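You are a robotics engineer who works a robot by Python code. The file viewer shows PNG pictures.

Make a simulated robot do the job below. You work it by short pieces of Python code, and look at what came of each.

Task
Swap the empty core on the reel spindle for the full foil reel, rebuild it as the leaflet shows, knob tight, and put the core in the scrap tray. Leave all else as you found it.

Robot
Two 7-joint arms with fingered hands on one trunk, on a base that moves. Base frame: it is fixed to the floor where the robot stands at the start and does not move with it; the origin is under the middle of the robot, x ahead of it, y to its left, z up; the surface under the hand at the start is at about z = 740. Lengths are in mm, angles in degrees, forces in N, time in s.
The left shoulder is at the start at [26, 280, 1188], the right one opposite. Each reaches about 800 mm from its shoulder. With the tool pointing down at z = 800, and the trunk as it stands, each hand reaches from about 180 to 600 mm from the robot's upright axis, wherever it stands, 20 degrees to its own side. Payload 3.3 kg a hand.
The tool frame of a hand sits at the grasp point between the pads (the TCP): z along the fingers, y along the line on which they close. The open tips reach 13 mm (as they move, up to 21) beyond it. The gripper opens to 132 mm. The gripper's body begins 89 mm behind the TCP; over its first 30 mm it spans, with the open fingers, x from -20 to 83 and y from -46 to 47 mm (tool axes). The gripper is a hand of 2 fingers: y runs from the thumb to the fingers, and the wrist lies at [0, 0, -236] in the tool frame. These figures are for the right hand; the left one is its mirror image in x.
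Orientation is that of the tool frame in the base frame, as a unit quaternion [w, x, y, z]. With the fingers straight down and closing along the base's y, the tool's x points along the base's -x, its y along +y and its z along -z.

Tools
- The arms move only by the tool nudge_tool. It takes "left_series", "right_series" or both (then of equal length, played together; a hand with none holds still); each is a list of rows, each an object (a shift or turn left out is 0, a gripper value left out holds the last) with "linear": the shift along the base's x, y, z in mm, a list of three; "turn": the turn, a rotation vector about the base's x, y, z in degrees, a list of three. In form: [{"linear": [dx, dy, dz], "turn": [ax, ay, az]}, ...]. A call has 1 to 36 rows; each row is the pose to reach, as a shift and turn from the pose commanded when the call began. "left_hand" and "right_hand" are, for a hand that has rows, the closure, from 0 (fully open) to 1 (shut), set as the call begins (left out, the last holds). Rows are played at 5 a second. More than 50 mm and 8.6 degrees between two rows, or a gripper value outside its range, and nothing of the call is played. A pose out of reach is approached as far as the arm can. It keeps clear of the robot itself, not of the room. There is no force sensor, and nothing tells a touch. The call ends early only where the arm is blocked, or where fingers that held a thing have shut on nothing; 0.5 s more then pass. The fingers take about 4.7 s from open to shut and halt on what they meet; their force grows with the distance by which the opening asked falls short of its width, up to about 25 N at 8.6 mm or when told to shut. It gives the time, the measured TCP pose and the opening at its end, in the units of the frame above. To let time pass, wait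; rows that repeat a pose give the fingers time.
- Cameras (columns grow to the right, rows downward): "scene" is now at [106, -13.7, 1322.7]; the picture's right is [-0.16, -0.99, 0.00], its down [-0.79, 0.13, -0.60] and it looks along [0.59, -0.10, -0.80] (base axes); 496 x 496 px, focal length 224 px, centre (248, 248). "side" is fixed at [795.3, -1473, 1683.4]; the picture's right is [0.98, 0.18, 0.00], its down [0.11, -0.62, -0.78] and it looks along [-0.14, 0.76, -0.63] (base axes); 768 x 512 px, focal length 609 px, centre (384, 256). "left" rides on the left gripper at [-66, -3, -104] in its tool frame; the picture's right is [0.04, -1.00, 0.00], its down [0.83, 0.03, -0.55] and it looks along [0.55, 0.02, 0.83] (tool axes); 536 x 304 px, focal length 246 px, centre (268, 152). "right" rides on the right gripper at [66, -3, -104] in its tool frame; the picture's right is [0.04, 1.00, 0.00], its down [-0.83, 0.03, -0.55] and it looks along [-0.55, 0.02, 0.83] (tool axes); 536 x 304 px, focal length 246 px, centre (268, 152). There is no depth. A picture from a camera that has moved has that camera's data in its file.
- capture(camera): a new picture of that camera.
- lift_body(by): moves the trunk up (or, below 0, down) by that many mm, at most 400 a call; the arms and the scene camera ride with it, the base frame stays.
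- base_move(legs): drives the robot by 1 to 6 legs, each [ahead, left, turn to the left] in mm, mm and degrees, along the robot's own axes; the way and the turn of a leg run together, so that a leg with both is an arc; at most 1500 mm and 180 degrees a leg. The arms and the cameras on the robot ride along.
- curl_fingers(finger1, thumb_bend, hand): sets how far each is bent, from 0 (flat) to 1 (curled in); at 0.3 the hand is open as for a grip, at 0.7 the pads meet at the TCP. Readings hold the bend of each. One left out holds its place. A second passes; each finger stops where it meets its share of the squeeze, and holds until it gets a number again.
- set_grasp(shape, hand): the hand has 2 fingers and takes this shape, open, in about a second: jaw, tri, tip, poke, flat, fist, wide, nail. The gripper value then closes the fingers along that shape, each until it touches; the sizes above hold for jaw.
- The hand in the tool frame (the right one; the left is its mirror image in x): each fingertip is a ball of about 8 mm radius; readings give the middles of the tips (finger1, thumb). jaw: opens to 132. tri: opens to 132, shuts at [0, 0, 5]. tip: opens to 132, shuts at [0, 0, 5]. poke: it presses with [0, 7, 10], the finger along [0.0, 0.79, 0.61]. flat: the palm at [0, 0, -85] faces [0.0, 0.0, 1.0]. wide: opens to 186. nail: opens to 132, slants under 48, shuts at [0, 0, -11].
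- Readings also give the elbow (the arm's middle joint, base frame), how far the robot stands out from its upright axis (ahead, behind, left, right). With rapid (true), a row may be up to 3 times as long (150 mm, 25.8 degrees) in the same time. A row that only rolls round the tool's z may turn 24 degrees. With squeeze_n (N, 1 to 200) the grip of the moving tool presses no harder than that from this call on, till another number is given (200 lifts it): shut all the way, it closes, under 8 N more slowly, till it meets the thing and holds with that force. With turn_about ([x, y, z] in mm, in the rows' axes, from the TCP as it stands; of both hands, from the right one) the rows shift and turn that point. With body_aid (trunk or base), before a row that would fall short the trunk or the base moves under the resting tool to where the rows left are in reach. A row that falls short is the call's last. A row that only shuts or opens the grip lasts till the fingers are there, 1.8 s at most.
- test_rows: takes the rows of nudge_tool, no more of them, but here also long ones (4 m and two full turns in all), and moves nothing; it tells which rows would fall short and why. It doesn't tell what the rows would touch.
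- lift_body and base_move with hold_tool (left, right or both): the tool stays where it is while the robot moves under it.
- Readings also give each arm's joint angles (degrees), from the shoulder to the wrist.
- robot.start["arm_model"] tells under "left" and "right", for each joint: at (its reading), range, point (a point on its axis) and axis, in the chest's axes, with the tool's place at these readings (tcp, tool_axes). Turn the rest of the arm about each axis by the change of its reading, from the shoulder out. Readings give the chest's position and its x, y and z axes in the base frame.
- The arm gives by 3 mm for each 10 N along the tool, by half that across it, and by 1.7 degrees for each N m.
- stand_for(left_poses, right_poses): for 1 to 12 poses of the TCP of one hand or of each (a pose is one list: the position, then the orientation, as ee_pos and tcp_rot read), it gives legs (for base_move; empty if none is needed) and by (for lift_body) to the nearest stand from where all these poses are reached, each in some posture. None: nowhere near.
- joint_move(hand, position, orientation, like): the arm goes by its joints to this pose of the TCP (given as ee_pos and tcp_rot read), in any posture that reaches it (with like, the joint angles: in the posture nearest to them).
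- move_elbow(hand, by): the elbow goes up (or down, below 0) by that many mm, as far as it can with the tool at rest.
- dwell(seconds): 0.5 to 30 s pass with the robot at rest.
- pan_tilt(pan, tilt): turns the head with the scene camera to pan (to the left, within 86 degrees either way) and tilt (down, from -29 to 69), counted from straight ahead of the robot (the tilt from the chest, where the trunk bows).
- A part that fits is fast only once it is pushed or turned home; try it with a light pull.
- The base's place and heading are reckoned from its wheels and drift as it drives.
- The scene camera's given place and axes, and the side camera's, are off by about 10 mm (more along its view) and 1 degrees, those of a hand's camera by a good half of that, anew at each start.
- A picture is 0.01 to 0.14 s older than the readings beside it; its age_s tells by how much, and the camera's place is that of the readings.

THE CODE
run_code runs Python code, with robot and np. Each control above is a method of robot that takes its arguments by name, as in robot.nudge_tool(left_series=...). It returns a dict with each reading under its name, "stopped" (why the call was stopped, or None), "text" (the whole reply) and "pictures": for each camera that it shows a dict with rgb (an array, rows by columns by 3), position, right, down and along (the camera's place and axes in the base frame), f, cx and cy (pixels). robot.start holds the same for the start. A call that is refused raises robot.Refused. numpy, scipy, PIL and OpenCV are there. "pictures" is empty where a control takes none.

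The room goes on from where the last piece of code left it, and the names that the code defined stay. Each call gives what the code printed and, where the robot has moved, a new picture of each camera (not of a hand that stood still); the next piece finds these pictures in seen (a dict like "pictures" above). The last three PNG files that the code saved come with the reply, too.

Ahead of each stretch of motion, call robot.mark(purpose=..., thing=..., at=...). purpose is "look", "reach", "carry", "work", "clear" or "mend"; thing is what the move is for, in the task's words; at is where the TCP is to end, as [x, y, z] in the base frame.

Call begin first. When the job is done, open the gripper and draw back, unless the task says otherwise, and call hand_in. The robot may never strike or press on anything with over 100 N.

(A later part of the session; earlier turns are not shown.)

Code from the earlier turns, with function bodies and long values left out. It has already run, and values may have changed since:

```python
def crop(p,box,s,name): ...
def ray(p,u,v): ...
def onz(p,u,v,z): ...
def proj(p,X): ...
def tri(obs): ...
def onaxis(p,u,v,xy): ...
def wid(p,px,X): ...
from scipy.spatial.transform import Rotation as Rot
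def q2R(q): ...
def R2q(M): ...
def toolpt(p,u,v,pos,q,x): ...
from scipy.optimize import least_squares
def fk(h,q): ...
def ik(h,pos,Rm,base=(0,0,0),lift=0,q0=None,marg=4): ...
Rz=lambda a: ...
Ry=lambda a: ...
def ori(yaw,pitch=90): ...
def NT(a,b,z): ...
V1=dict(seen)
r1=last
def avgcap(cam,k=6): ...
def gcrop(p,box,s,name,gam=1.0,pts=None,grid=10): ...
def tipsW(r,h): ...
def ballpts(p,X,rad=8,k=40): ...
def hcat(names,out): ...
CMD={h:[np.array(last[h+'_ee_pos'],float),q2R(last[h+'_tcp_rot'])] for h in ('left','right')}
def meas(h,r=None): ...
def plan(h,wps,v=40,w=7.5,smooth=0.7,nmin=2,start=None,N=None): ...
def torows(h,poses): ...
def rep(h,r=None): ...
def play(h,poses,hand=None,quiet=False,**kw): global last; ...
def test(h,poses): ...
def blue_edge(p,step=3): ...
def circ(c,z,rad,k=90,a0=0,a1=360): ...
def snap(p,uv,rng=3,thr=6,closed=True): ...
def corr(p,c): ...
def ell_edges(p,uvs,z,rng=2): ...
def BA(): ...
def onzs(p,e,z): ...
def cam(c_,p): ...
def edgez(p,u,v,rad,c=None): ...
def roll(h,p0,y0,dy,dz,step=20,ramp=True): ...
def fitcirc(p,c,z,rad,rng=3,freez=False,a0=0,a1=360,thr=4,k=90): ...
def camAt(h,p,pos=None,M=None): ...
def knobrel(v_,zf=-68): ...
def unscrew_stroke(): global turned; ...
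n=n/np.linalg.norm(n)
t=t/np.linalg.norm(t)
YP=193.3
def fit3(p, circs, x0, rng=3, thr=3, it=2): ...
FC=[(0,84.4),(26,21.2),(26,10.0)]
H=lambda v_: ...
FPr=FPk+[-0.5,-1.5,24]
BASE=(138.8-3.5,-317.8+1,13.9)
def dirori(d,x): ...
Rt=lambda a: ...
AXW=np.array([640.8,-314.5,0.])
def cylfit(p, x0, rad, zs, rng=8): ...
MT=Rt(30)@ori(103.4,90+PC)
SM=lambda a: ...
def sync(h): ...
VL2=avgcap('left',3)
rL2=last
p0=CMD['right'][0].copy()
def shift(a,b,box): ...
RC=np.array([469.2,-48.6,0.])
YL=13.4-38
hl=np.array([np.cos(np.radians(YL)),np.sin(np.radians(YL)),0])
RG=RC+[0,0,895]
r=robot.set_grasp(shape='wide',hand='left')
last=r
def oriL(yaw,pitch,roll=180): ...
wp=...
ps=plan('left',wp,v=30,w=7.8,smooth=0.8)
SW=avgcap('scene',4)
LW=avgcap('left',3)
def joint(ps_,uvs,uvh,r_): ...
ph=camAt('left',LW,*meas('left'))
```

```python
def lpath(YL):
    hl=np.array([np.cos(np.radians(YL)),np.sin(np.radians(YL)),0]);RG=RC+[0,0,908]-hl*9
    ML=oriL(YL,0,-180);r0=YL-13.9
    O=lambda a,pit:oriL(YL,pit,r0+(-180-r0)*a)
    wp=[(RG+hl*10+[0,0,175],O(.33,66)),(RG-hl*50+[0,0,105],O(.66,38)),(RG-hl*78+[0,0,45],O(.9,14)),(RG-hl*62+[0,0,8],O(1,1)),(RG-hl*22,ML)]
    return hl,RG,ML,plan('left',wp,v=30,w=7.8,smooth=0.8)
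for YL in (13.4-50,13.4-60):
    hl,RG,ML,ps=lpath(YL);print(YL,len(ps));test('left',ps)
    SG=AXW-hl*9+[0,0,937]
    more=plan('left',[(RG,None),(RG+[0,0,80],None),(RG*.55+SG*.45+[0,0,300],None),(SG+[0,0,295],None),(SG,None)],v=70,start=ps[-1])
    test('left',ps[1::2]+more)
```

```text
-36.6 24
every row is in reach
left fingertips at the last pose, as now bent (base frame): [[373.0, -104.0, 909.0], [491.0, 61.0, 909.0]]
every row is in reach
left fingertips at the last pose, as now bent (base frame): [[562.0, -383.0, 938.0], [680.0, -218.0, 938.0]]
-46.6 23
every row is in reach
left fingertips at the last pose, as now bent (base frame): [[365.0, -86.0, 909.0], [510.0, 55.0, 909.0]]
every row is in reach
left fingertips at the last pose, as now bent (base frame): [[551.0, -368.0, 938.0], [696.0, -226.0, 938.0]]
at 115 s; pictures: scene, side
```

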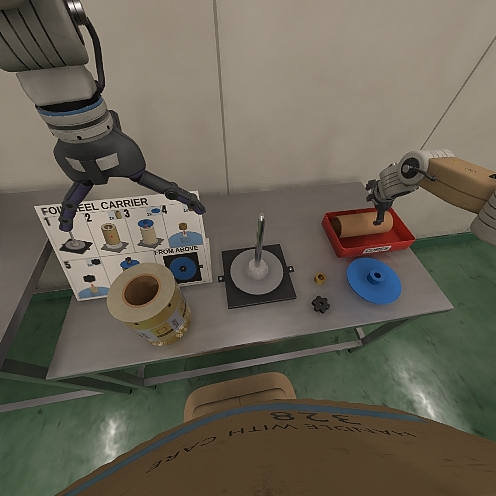

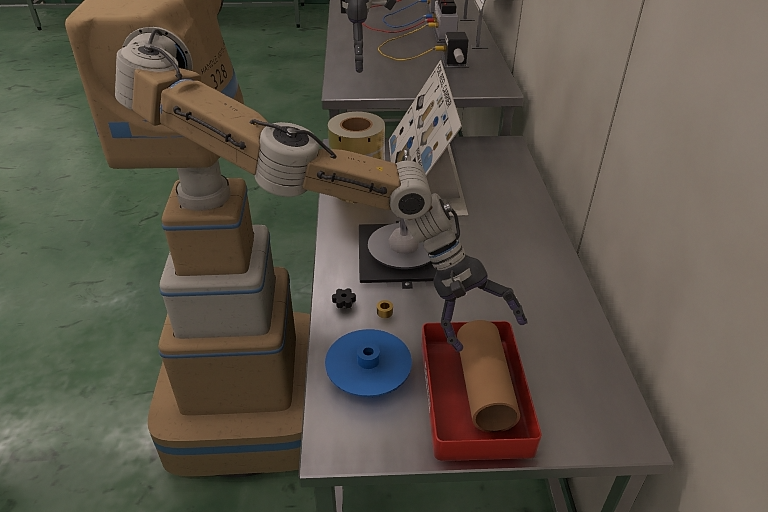

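```python
YL=13.4-50;hl,RG,ML,psl=lpath(YL)
body=np.array([[0,s*y,z] for s in(1,-1) for y,z in[(101,-13),(90,-33),(67,-55),(45,-78),(0,-95)]]+[[-85,0,-105],[45,0,-110]])
def clear_reel(p,M):
    W=p+body@M.T;dr=np.linalg.norm(W[:,:2]-RC[:2],axis=1)-75;dz=W[:,2]-940
    return np.min(np.where((dr>0)&(dz>0),np.hypot(dr,dz),np.maximum(dr,dz)))-10
print(np.array([clear_reel(*x) for x in psl]))
FPp=FPr+Rz(YP)@np.array([-1.89-0.4,2.41-0.6,0])+[0,0,4.0]
psr=plan('right',[(FPp+[0,0,42],ori(YP))],N=len(psl))
def play2(psl,psr,lh=None,rh=None):
    global last
    a=dict(left_series=torows('left',psl),right_series=torows('right',psr))
    tr=robot.test_rows(**a)
    if 'every row' not in tr['text']: print(tr['text']);return None
    if lh is not None:a['left_hand']=lh
    if rh is not None:a['right_hand']=rh
    last=robot.nudge_tool(**a)
    for h,x in(('left',psl),('right',psr)): CMD[h]=[x[-1][0].copy(),x[-1][1].copy()];rep(h)
    return last
if min(clear_reel(*x) for x in psl)>8:
    robot.mark(purpose='reach',thing='full foil reel',at=RG.tolist())
    r=play2(psl,psr,rh=0.5)
    Lr0=avgcap('left',3);S9=avgcap('scene',4)
    print(cylfit(camAt('left',Lr0,*meas('left')),[469,-48,0,0],75,np.linspace(850,930,40)))
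    gcrop(S9,(20,230,220,380),5.5,'a.png',0.7,np.r_[proj(cam('scene',S9),tipsW(last,'left')),proj(cam('scene',S9),circ(RC,940,75,40))])
```

```text
[201.1 190.  173.9 157.7 141.7 126.2 111.3  97.   83.9  73.   64.6  58.8
  55.4  53.9  53.5  54.1  55.4  56.9  57.1  52.3  46.7  37.6  28.9  24. ]
left stop: None pos [442.4 -29.3 909.1] dpos [-1.9  0.8  1.1] drot [0.1, 0.05, 0.09] w 184.9 tips [[0.0, 101.2, -11.7], [0.4, -101.1, -15.3]] q [36.0, 54.6, -114.8, 90.1, 59.6, 24.3, -31.4] chest z 1266.9
right stop: None pos [ 628.5 -695.6  835. ] dpos [-1.6  0.4  0.5] drot [-0.01, 0.11, 0.14] w 66.1 tips [[0.0, 41.2, 4.6], [0.0, -41.8, 4.7]] q [80.7, 56.0, -106.9, 72.1, -64.3, 2.1, -162.2] chest z 1266.9
(array([470.3, -46.9]), array([ 1.4, -0.3]), 74, 0.17)
at 121 s; pictures: scene, right, left, side, a.png
```

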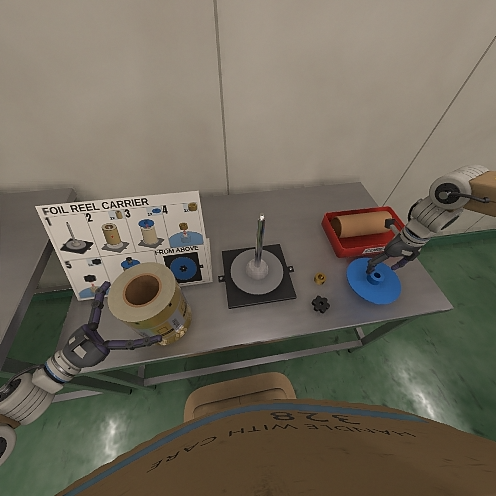

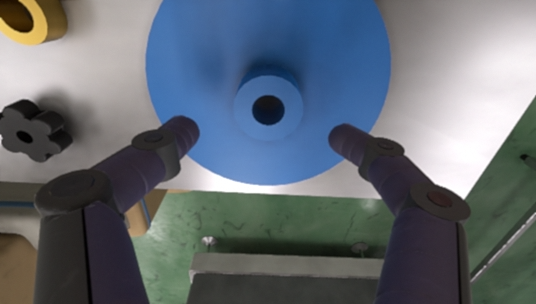

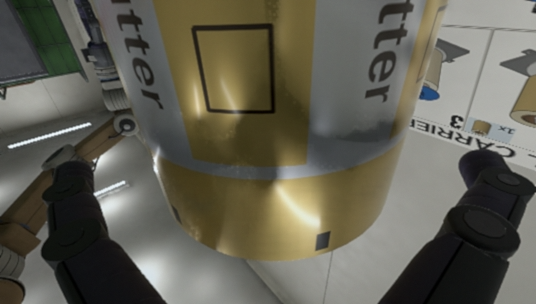

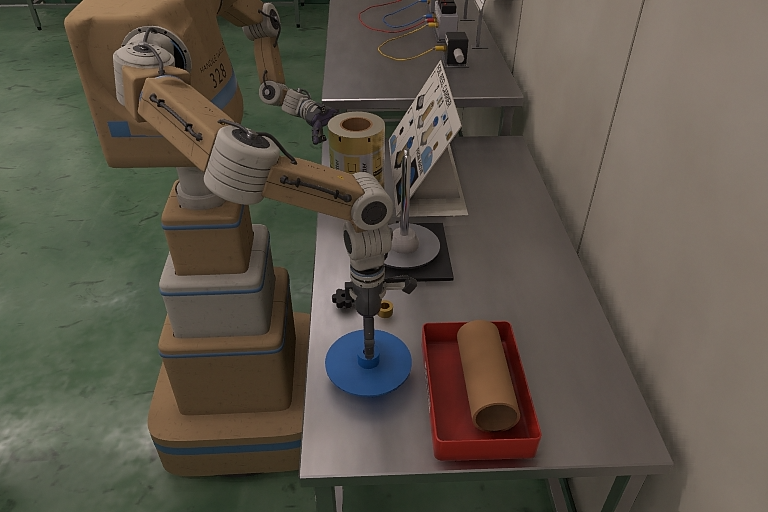

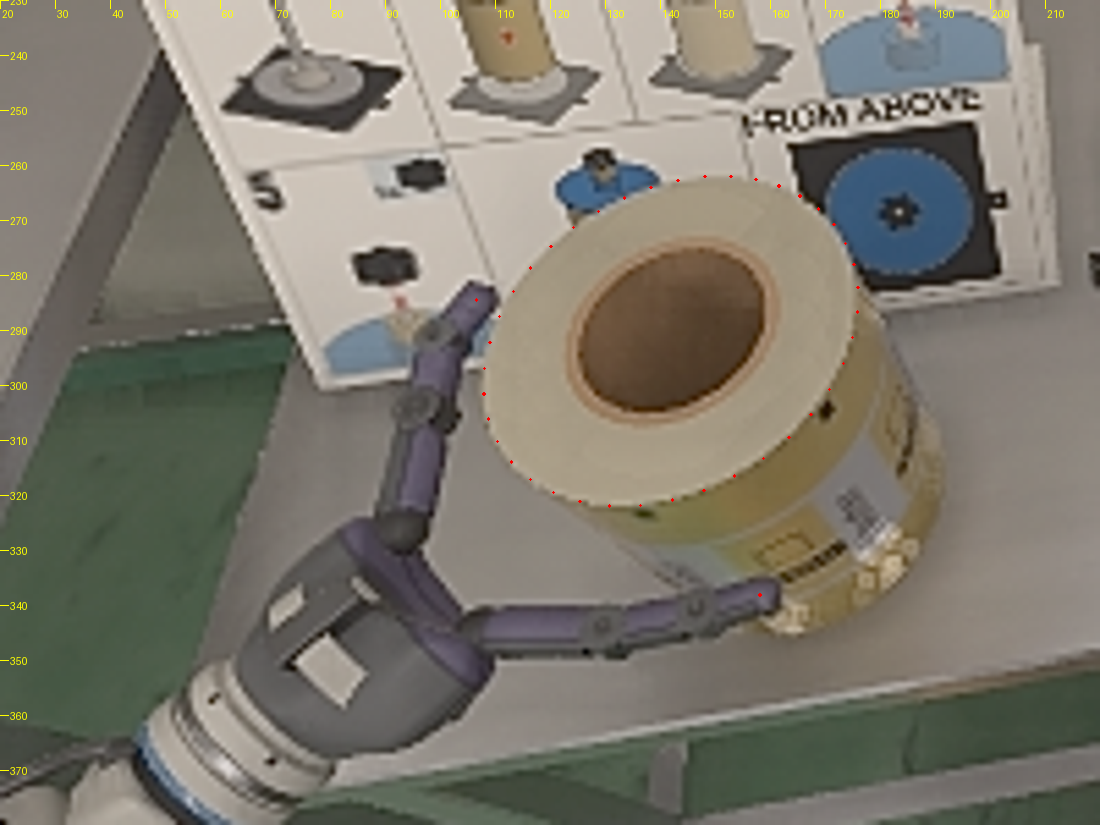

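```python
Vf5=avgcap('right',3);rf5=last;print(fit3(H(Vf5),FC,[0,.5,-62,0,0]))
CMD['left'][0]=CMD['left'][0]+[-1.5,0.4,0.8]
RG=RG+[0.6,0.6,0]
r=play('left',plan('left',[(RG,None)],v=10))
r=play('left',[(RG,ML)],hand=1.0);print(r['left_bend'])
RCI=[(0,74.9),(0,37.6),(0,43)]
def reelpose(guess,tilt=(0,0),show=True):
    S_=avgcap('scene',4);p=cam('scene',S_);f=fit3(p,RCI[:2],[*guess,*tilt],3,it=3);pm,M=meas('left')
    print('reel top',f,'in tool',M.T@(np.array(f[0][:3])-pm))
    A=Rot.from_rotvec(np.radians([*f[0][3:],0])).as_matrix();P_=f[0][:3]+np.r_[circ([0,0],0,75,40),circ([0,0],0,37.6,20),circ([0,0],-200,75,40)]@A.T
    if show:
        u,v=proj(p,np.array(guess)-[0,0,60]).astype(int);gcrop(p,(u-90,v-80,u+70,v+80),6,'a.png',0.7,proj(p,P_))
        D_=cam('side',avgcap('side',4));u,v=proj(D_,np.array(guess)-[0,0,100]).astype(int);gcrop(D_,(u-70,max(0,v-80),u+70,v+90),6,'b.png',0.7,proj(D_,P_))
    return np.array(f[0])
f=reelpose([469,-48,940]);Lr1=avgcap('left',3)
```

```text
([-0.45, 1.73, -59.91, -1.01, 0.78], [55, 109, 120], 0.13)
left stop: None pos [463.2 -42.3 908.8] dpos [0.6 0.3 0.8] drot [0.1, 0.05, -0.06] w 184.9 tips [[0.0, 101.2, -11.7], [0.4, -101.1, -15.3]] q [37.4, 51.9, -113.6, 89.2, 57.4, 22.2, -31.5] chest z 1266.9
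left stop: None pos [460.9 -42.2 908.5] dpos [-1.7  0.4  0.5] drot [0.13, 0.13, -0.09] w 145.1 tips [[-0.1, 78.6, 1.4], [0.3, -81.0, -1.0]] q [37.4, 52.0, -113.7, 89.2, 57.3, 22.3, -31.5] chest z 1266.1
[0.25, 0.2]
reel top ([468.63, -48.17, 941.06, -0.41, 0.22], [120, 120], 0.02) in tool [32.6  0.2  9.7]
at 124 s; pictures: scene, left, side, a.png, b.png
```

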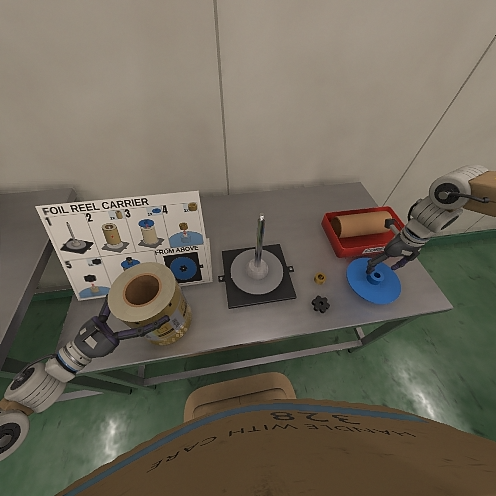

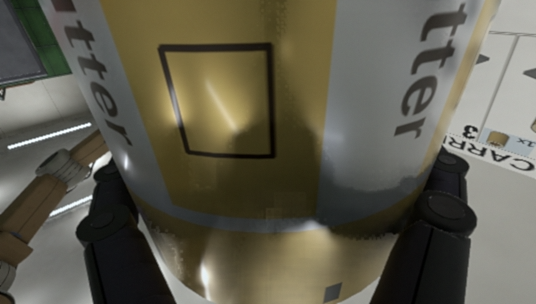

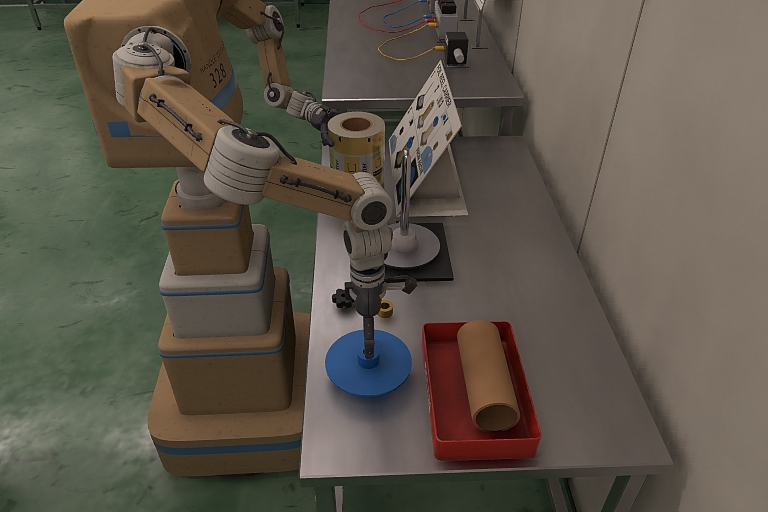

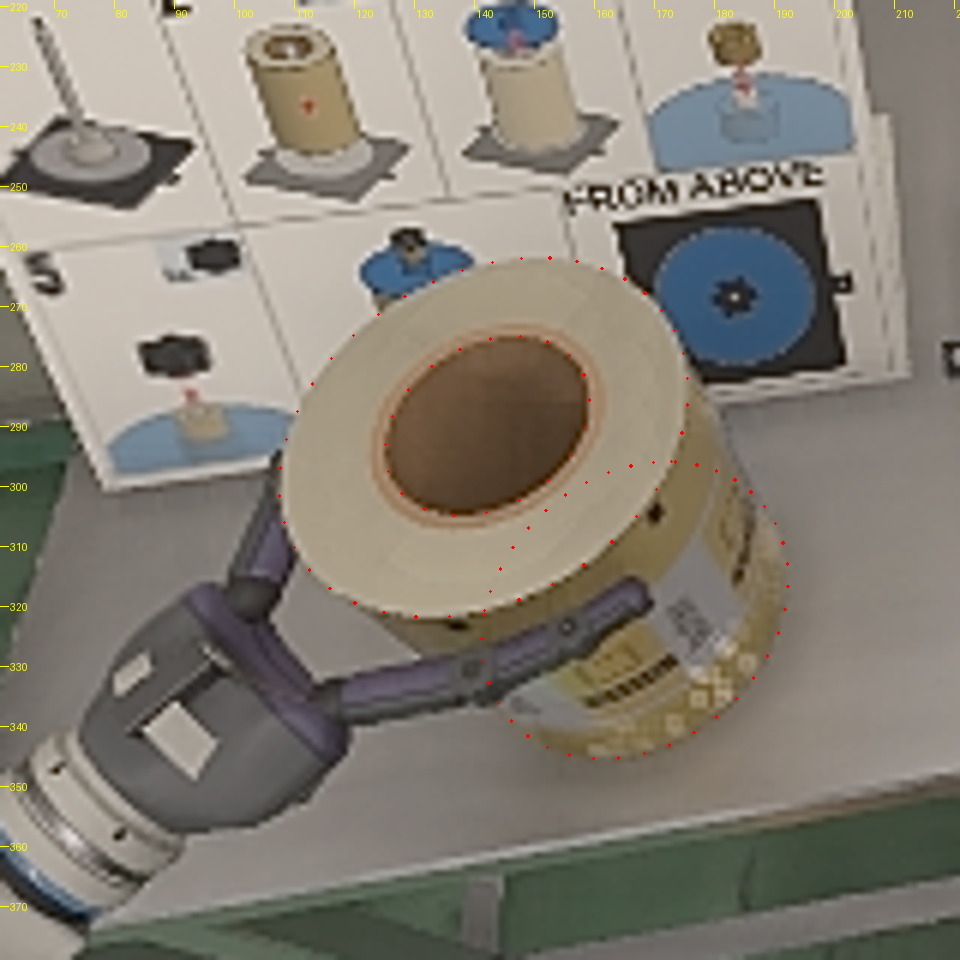

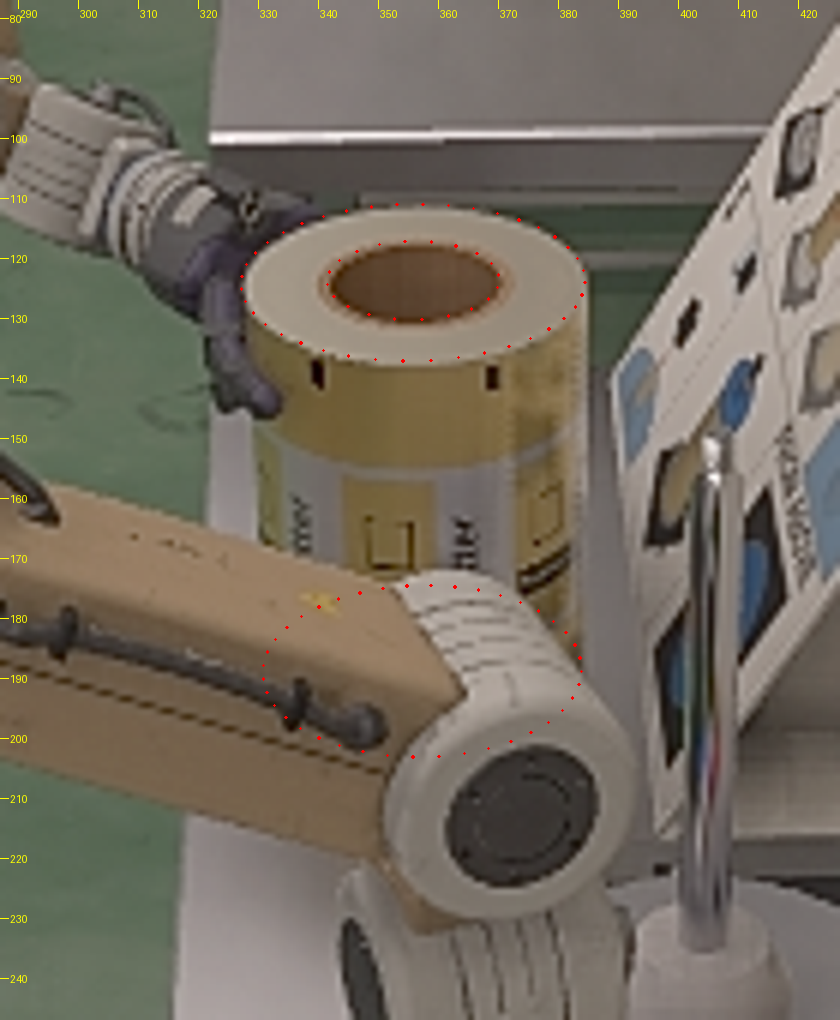

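```python
SG=AXW-hl*9+[0,0,937]
robot.mark(purpose='carry',thing='full foil reel',at=SG.tolist())
r=play('left',[(RG+[0,0,d],ML) for d in (2,6,11,16,18)])
f=reelpose([469,-48,953]);Lr2=avgcap('left',3);print(shift(Lr1,Lr2,(150,30,290,170)))
```

```text
left stop: None pos [459.6 -41.5 923.3] dpos [-3.   1.1 -2.7] drot [0.15, 0.21, 0.09] w 143.4 tips [[-0.2, 78.4, 2.5], [-0.1, -81.6, 1.5]] q [39.6, 54.8, -114.4, 94.6, 55.4, 20.7, -33.5] chest z 1266.9
reel top ([468.85, -48.04, 940.79, 0.03, -0.01], [117, 120], 0.04) in tool [17.5 -0.2 11.2]
[2.359999895095825, -1.840000033378601]
at 126 s; pictures: scene, left, side, a.png, b.png
```

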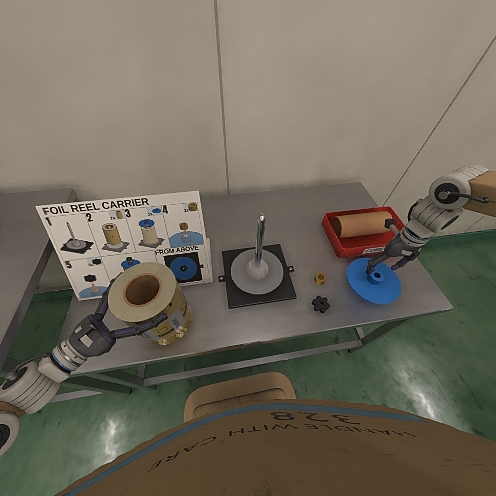

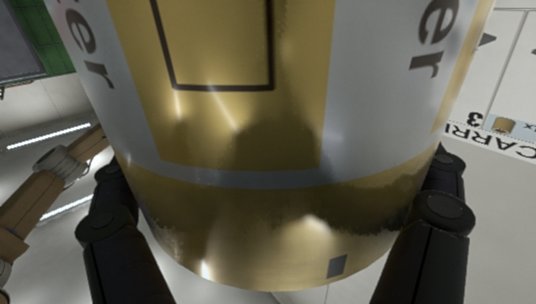

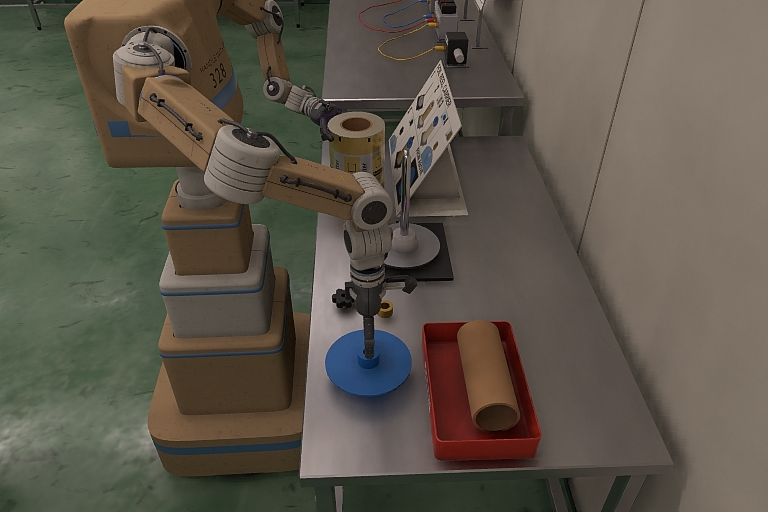

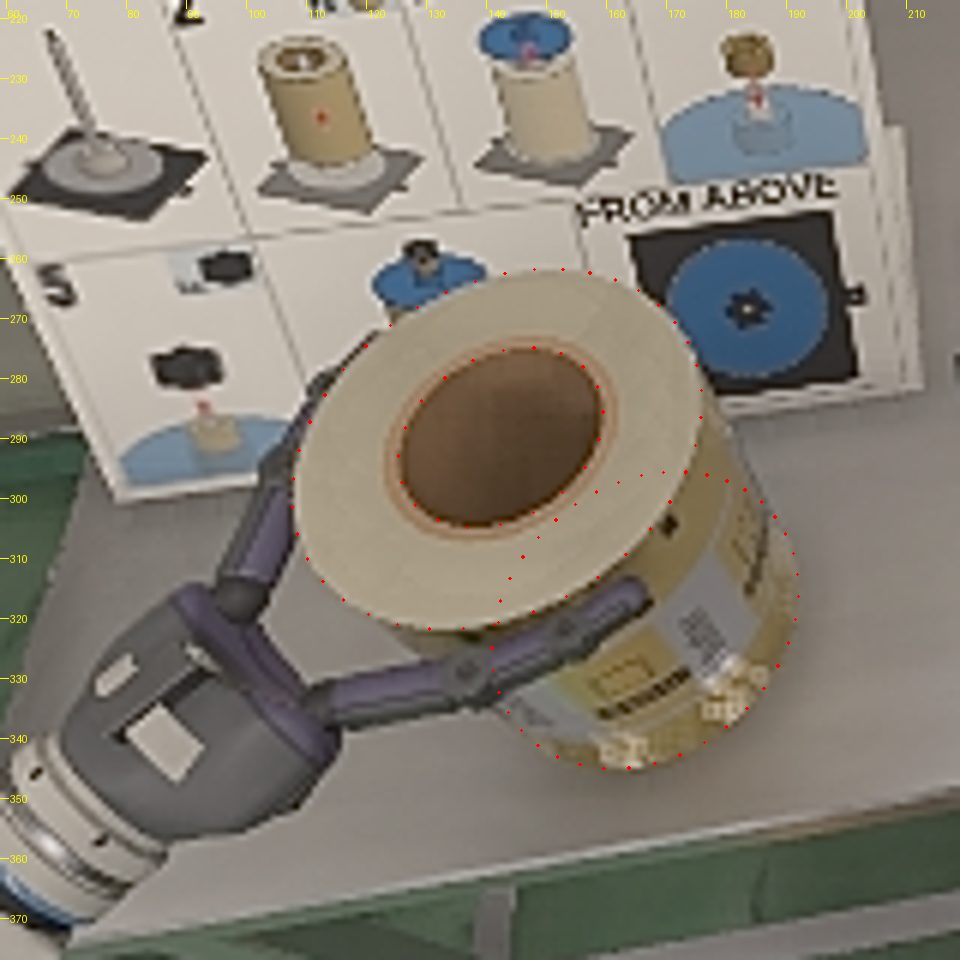

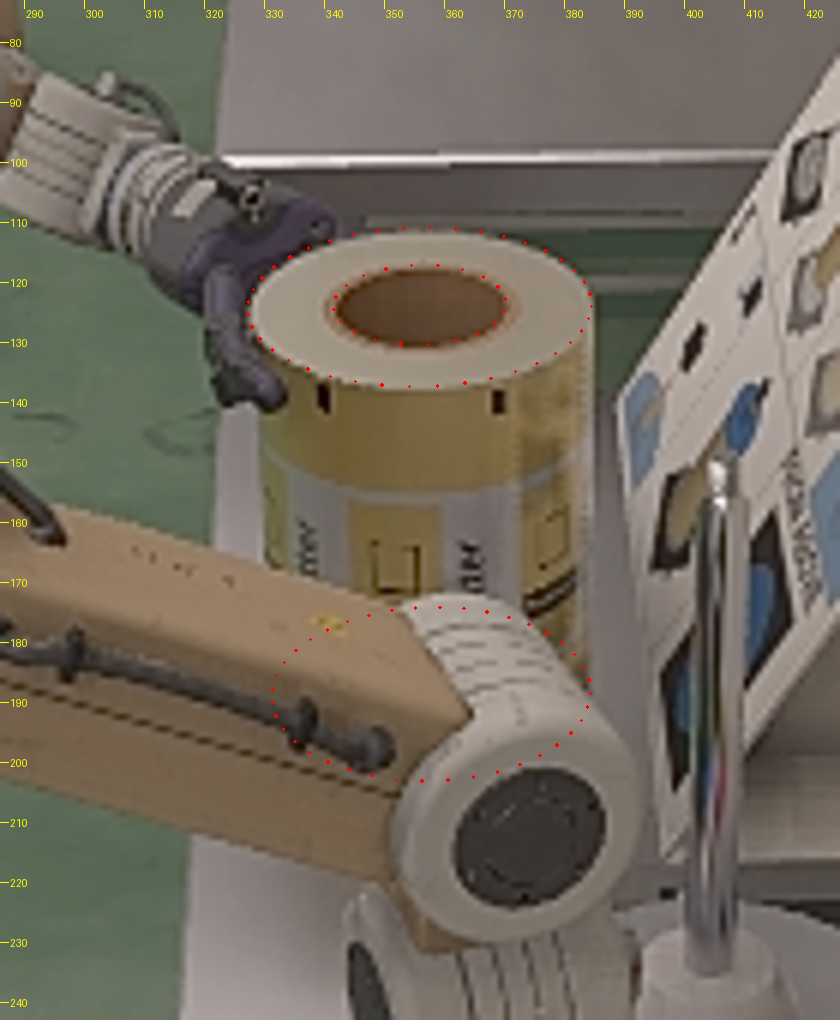

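```python
def hv(phi): return n*np.cos(np.radians(phi))-t*np.sin(np.radians(phi))
def bestik(h,p,M,lift,seeds):
    return min((ik(h,p,M,BASE,lift,s,marg=6) for s in seeds),key=lambda x:round(x[1],1))
sR=[[35,35,-70,90,0,0,-40],[70,10,-100,80,0,40,0]];sL=[[38,52,-113,90,55,20,-30],[50,10,-80,80,0,20,-30]]
for lift in (80,0):
  for pl,pr in ((-70,70),(-80,70),(-90,60),(-80,80),(-90,90)):
    print('lift',lift,pl,pr)
    for nm,c in (('reel',RC+[0,0,880]),('high',AXW+[0,0,1200]),('down',AXW+[0,0,910])):
        ql,el=bestik('left',c-hv(pl)*5,oriL(13.4+pl,0),lift,sL);qr,er=bestik('right',c-hv(pr)*5,ori(13.4+pr,0),lift,sR)
        print('  ',nm,np.round(ql).astype(int),round(el),np.round(qr).astype(int),round(er))
```

```text
lift 80 -70 70
   reel [  37   43 -102   60   48   53  -18] 0 [ 31  -3 -79  50   8  27 -57] 0
   high [  87   20 -100   93   11   -2   -5] 0 [ 59  55 -56 103 -18  24 -18] 0
   down [ 46  -5 -92  28  21  41 -28] 0 [ 41  32 -73  53   0  55 -43] 0
lift 80 -80 70
   reel [ 38  39 -94  49  35  71 -22] 0 [ 31  -3 -79  50   8  27 -57] 0
   high [  89   18 -103   81   14   17   -1] 0 [ 59  55 -56 103 -18  24 -18] 0
   down [ 51 -11 -84  12   0  59 -42] 13 [ 41  32 -73  53   0  55 -43] 0
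lift 80 -90 60
   reel [ 43  30 -91  32  18  88 -31] 0 [ 25  -4 -78  55  17  19 -62] 0
   high [  89   13 -104   66   17   36    4] 0 [ 55  58 -54 114 -13   7 -16] 0
   down [ 54 -10 -90  12   0  65 -37] 37 [ 33  36 -68  67   6  39 -44] 0
lift 80 -80 80
   reel [ 38  39 -94  49  35  71 -22] 0 [ 38  -6 -83  37   1  40 -53] 0
   high [  89   18 -103   81   14   17   -1] 0 [ 66  50 -60  90 -24  41 -21] 0
   down [ 51 -11 -84  12   0  59 -42] 13 [ 50  21 -83  27   0  76 -40] 0
lift 80 -90 90
   reel [ 43  30 -91  32  18  88 -31] 0 [ 45 -17 -90  12   0  60 -47] 8
   high [  89   13 -104   66   17   36    4] 0 [ 76  45 -71  75 -25  58 -24] 0
   down [ 54 -10 -90  12   0  65 -37] 37 [ 54  14 -90  12   0  89 -38] 22
lift 0 -70 70
   reel [  55   56 -116   87   43   42  -23] 0 [ 35   6 -79  76   6   8 -55] 0
   high [ 97  21 -96  94   4  -3   5] 0 [ 69  55 -52 104 -25  23  -8] 0
   down [  60    9 -107   61   28   18  -18] 0 [ 44  43 -69  76  -5  41 -39] 0
lift 0 -80 70
   reel [  56   51 -114   75   42   55  -16] 0 [ 35   6 -79  76   6   8 -55] 0
   high [ 98  19 -99  83   8  16   7] 0 [ 69  55 -52 104 -25  23  -8] 0
   down [  61    4 -105   45   25   37  -14] 0 [ 44  43 -69  76  -5  41 -39] 0
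lift 0 -90 60
   reel [  55   46 -107   63   37   71  -13] 0 [ 29   4 -79  80  16   0 -62] 0
   high [  97   14 -101   68   13   35   11] 0 [ 66  57 -50 115 -22   5  -4] 0
   down [ 61 -11 -90  12   0  68 -30] 3 [ 36  45 -65  88   3  27 -39] 0
lift 0 -80 80
   reel [  56   51 -114   75   42   55  -16] 0 [ 42   5 -80  68  -2  20 -50] 0
   high [ 98  19 -99  83   8  16   7] 0 [ 75  50 -56  91 -30  39 -13] 0
   down [  61    4 -105   45   25   37  -14] 0 [ 53  38 -78  61  -8  58 -39] 0
lift 0 -90 90
   reel [  55   46 -107   63   37   71  -13] 0 [ 49   2 -84  55  -7  36 -46] 0
   high [  97   14 -101   68   13   35   11] 0 [ 84  45 -67  76 -30  57 -17] 0
   down [ 61 -11 -90  12   0  68 -30] 3 [ 61  27 -89  39  -4  78 -34] 0
at 126 s; pictures: none, as the robot has not moved
```

```python
PL,PR=-82,88
hL,hR=hv(PL),hv(PR)
def rollabout(d,a): return Rot.from_rotvec(d*np.radians(a)).as_matrix()
M2L=rollabout(hL,-9)@oriL(13.4+PL,0);M2R=rollabout(hR,-9)@ori(13.4+PR,0)
for M in (M2L,M2R): print('near tip dz',(-80*np.sign(M[:,1]@n)*M[:,1])[2])
ZG=886;C0=RC+[0,0,ZG]
robot.mark(purpose='mend',thing='full foil reel',at=(C0-hR*9).tolist())
r=robot.set_grasp(shape='wide',hand='right');last=r;rep('right')
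p0=CMD['right'][0]
psr=plan('right',[(NT(425,740,890),ori(165,70)),(NT(365,560,925),ori(122,35)),(NT(365,400,915),ori(102,12)),(C0-hR*125-n*15+[0,0,8],rollabout(hR,-6)@ori(99,2)),(C0-hR*50,M2R)],v=33,w=7.5,smooth=0.8)
N=len(psr);print(N)
sp=np.array([AXW+[0,0,z] for z in range(770,1035,10)])
bodyR=np.r_[body*[-1,1,1],[[0,0,-160],[0,0,-236]]]
print(np.array([np.linalg.norm((p+bodyR@M.T)[:,None]-sp[None],axis=2).min() for p,M in psr]))
pl0=CMD['left'][0].copy()
psl=[(pl0-[0,0,3*min(1,(i+1)/2)],ML) for i in range(4)]
psl+=plan('left',[(pl0-hl*14-[0,0,8],oriL(YL-4,0)),(RC+[0,0,902]-hv(-66)*26,rollabout(hv(-66),-4)@oriL(13.4-66,0)),(C0-hL*24,M2L)],v=10,w=4,start=psl[-1],N=N-4)
r=play2(psl,psr,lh=0.0,rh=0.0)
```

```text
near tip dz 12.5147569695568
near tip dz -12.514756969556792
right stop: None pos [ 628.4 -695.2  835.3] dpos [-1.7  0.8  0.8] drot [-0.01, 0.11, 0.14] w 156.8 tips [[-0.1, 102.0, -11.7], [-0.3, -98.8, -11.3]] q [80.7, 55.9, -106.9, 72.1, -64.3, 2.1, -162.2] chest z 1266.9
26
[279.3 267.2 250.8 235.6 221.2 206.5 191.  176.1 162.3 149.9 138.8 129.2
 119.5 107.2  94.3  85.8  83.9  87.4  93.5  97.7 109.  121.2 134.7 128.7
 119.2 116. ]
left stop: None pos [460.2 -26.3 885.1] dpos [-0.2 -0.  -0.9] drot [-0.09, -0.08, 0.06] w 186.2 tips [[0.1, 103.8, -12.8], [0.2, -101.8, -15.2]] q [37.2, 38.8, -94.4, 45.3, 42.7, 75.5, -4.9] chest z 1266.4
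right stop: None pos [478.8 -97.7 885. ] dpos [-0.3 -0.1 -1. ] drot [-0.07, 0.29, 0.05] w 185.4 tips [[-0.8, 101.3, -11.8], [-0.1, -101.6, -15.2]] q [41.6, 0.9, -82.7, 40.6, -8.2, 48.5, -64.2] chest z 1266.4
at 133 s; pictures: scene, right, left, side
```

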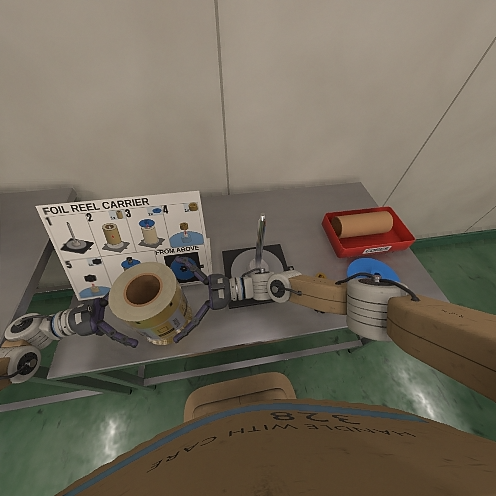

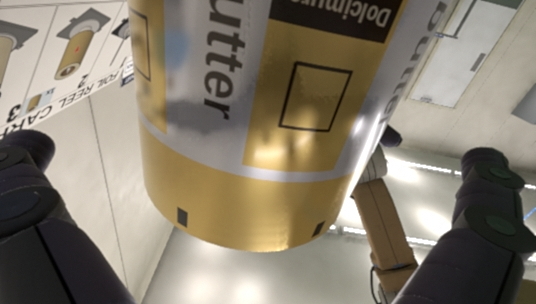

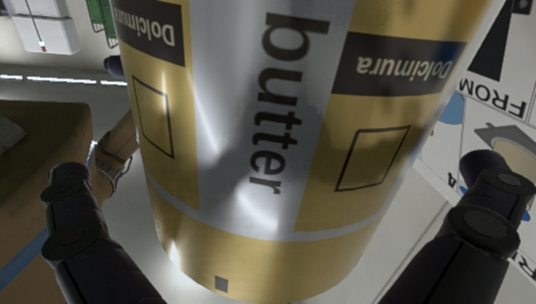

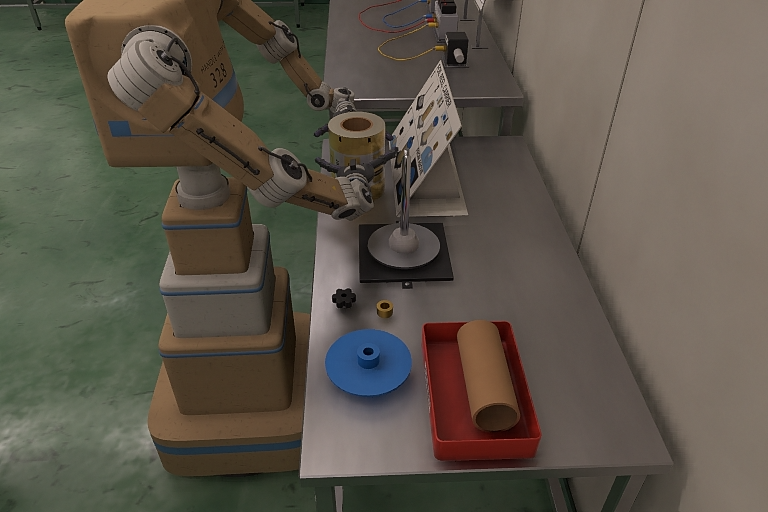

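```python
r=robot.lift_body(by=-90,hold_tool='both');last=r;rep('left');rep('right')
f=reelpose([469,-48,940])
def both(cs,gap):
    g=np.broadcast_to(gap,len(cs));return [(c-hL*a,M2L) for c,a in zip(cs,g)],[(c-hR*a,M2R) for c,a in zip(cs,g)]
def test2(psl,psr):
    tr=robot.test_rows(left_series=torows('left',psl),right_series=torows('right',psr));print(tr['text']);return tr
C1=AXW+[0,0,ZG+29]
def cpath(c0,wps,**k): return [p for p,_ in plan('left',[(w,None) for w in wps],start=(c0,np.eye(3)),**k)]
cs=[C0]+cpath(C0,[C0+[0,0,230],C0*.6+C1*.4+[0,0,312],C1+[0,0,295],C1],v=45)
tr=test2(*both(cs,1))
```

```text
left stop: None pos [460.2 -25.4 886.3] dpos [-0.2  0.9  0.3] drot [-0.13, 0.14, 0.05] w 186.2 tips [[0.1, 103.8, -12.8], [0.2, -101.8, -15.2]] q [61.4, 54.6, -120.2, 77.3, 47.0, 57.3, -3.1] chest z 1176.9
right stop: None pos [478.9 -97.9 886.5] dpos [-0.2 -0.3  0.5] drot [-0.07, 0.29, 0.05] w 185.4 tips [[-0.8, 101.3, -11.8], [-0.1, -101.6, -15.2]] q [46.0, 13.7, -78.0, 73.7, -11.3, 28.1, -57.5] chest z 1176.9
reel top ([470.34, -48.33, 940.38, -0.04, 0.25], [118, 120], 0.02) in tool [53.5  7.6 25.1]
every row is in reach
left fingertips at the last pose, as now bent (base frame): [[541.0, -339.0, 932.0], [728.0, -263.0, 900.0]]
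right fingertips at the last pose, as now bent (base frame): [[546.0, -347.0, 898.0], [743.0, -310.0, 930.0]]
at 135 s; pictures: scene, side, a.png, b.png
```

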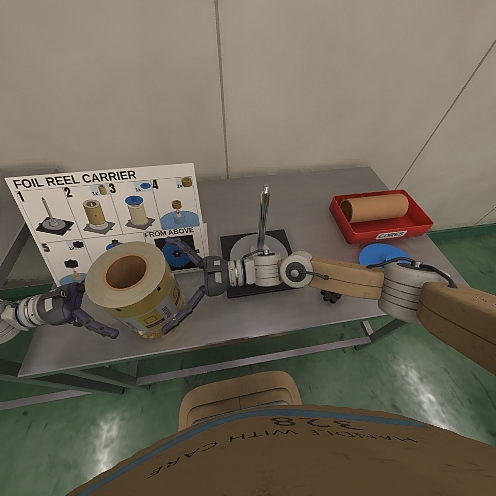

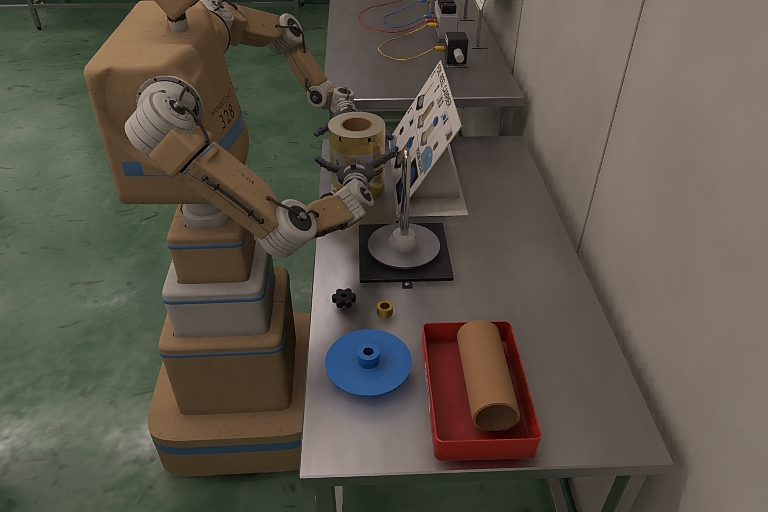

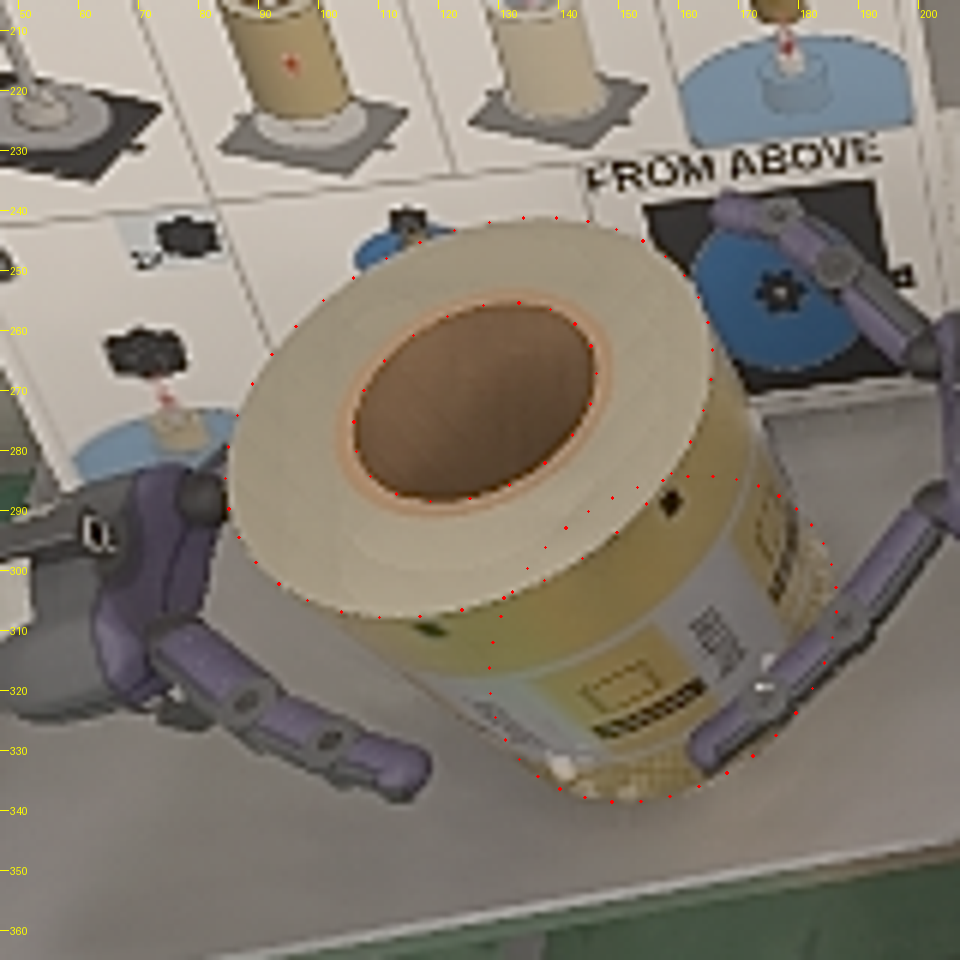

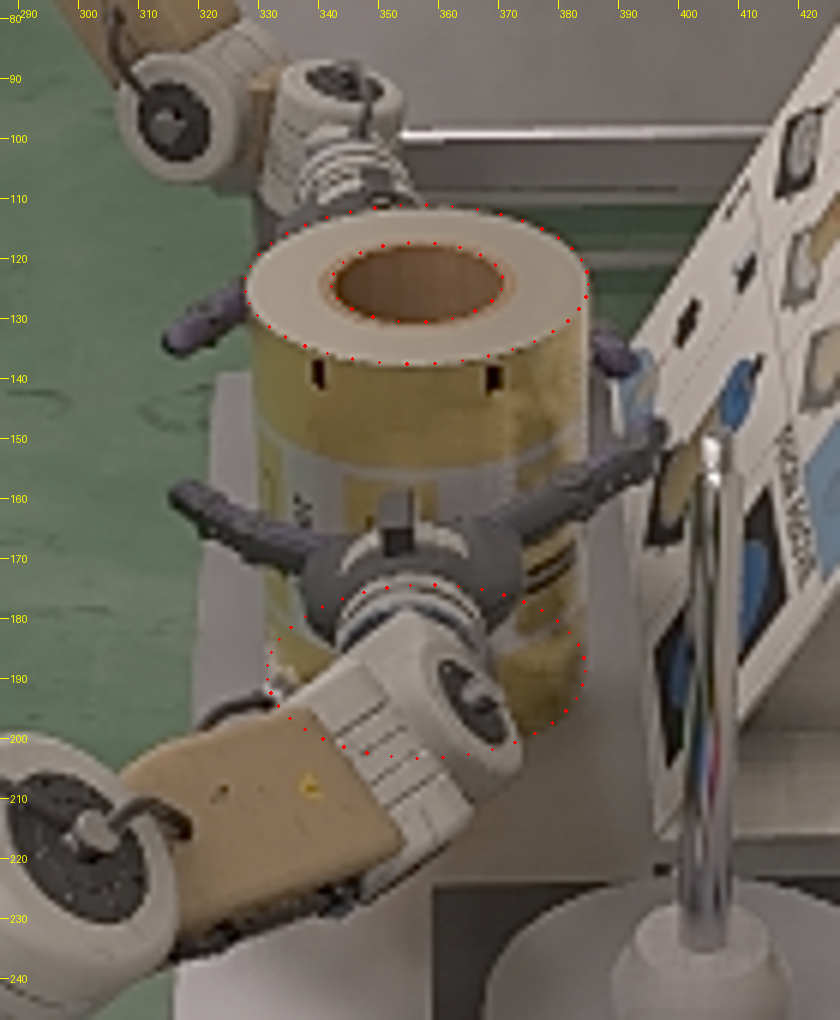

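```python
C0=np.array([469.8,-48.4,ZG])
robot.mark(purpose='reach',thing='full foil reel',at=(C0-hR*2).tolist())
r=play2(plan('left',[(C0-hL*8,None)],N=5),plan('right',[(C0-hR*8,None)],N=5))
r=play2(*both([C0]*5,[8,6,4,2,1]),lh=1.0,rh=1.0)
def defl():
    for h,d in(('left',hL),('right',hR)):
        e=meas(h)[0]-CMD[h][0];print(h,'back',round(-e@d,1),'z',round(e[2],1))
defl();f=reelpose([469,-48,940]);La=avgcap('left',3);Ra=avgcap('right',3)
```

```text
left stop: None pos [465.5 -41.1 887.1] dpos [-1.4 -0.1  1.1] drot [-0.19, 0.07, -0.12] w 186.2 tips [[0.1, 103.8, -12.8], [0.2, -101.8, -15.2]] q [62.6, 53.2, -121.4, 79.0, 45.7, 54.6, -4.7] chest z 1176.9
right stop: None pos [471.  -54.3 884.5] dpos [-0.4  1.9 -1.5] drot [-0.05, 0.18, -0.07] w 185.4 tips [[-0.8, 101.3, -11.8], [-0.1, -101.6, -15.2]] q [46.8, 5.4, -78.8, 65.6, -10.7, 27.9, -58.2] chest z 1176.9
left stop: None pos [467.1 -41.6 886. ] dpos [-2.3  5.9  0. ] drot [0.08, 0.13, 0.44] w 149.7 tips [[0.3, 80.5, 0.4], [-0.1, -84.2, -1.2]] q [62.6, 53.0, -121.3, 78.9, 45.4, 54.1, -4.8] chest z 1178.1
right stop: None pos [470.9 -55.8 883.9] dpos [ 0.9 -6.4 -2.1] drot [-0.18, 0.51, -0.3] w 144.8 tips [[0.6, 77.8, 2.1], [-0.2, -81.9, -0.3]] q [46.8, 5.3, -78.6, 65.3, -10.7, 27.7, -57.9] chest z 1178.1
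left back 6.3 z 0.0
right back 6.5 z -2.1
reel top ([470.81, -48.36, 940.64, -0.07, 0.39], [117, 120], 0.02) in tool [54.1  7.7  7.5]
at 140 s; pictures: scene, right, left, side, a.png, b.png
```

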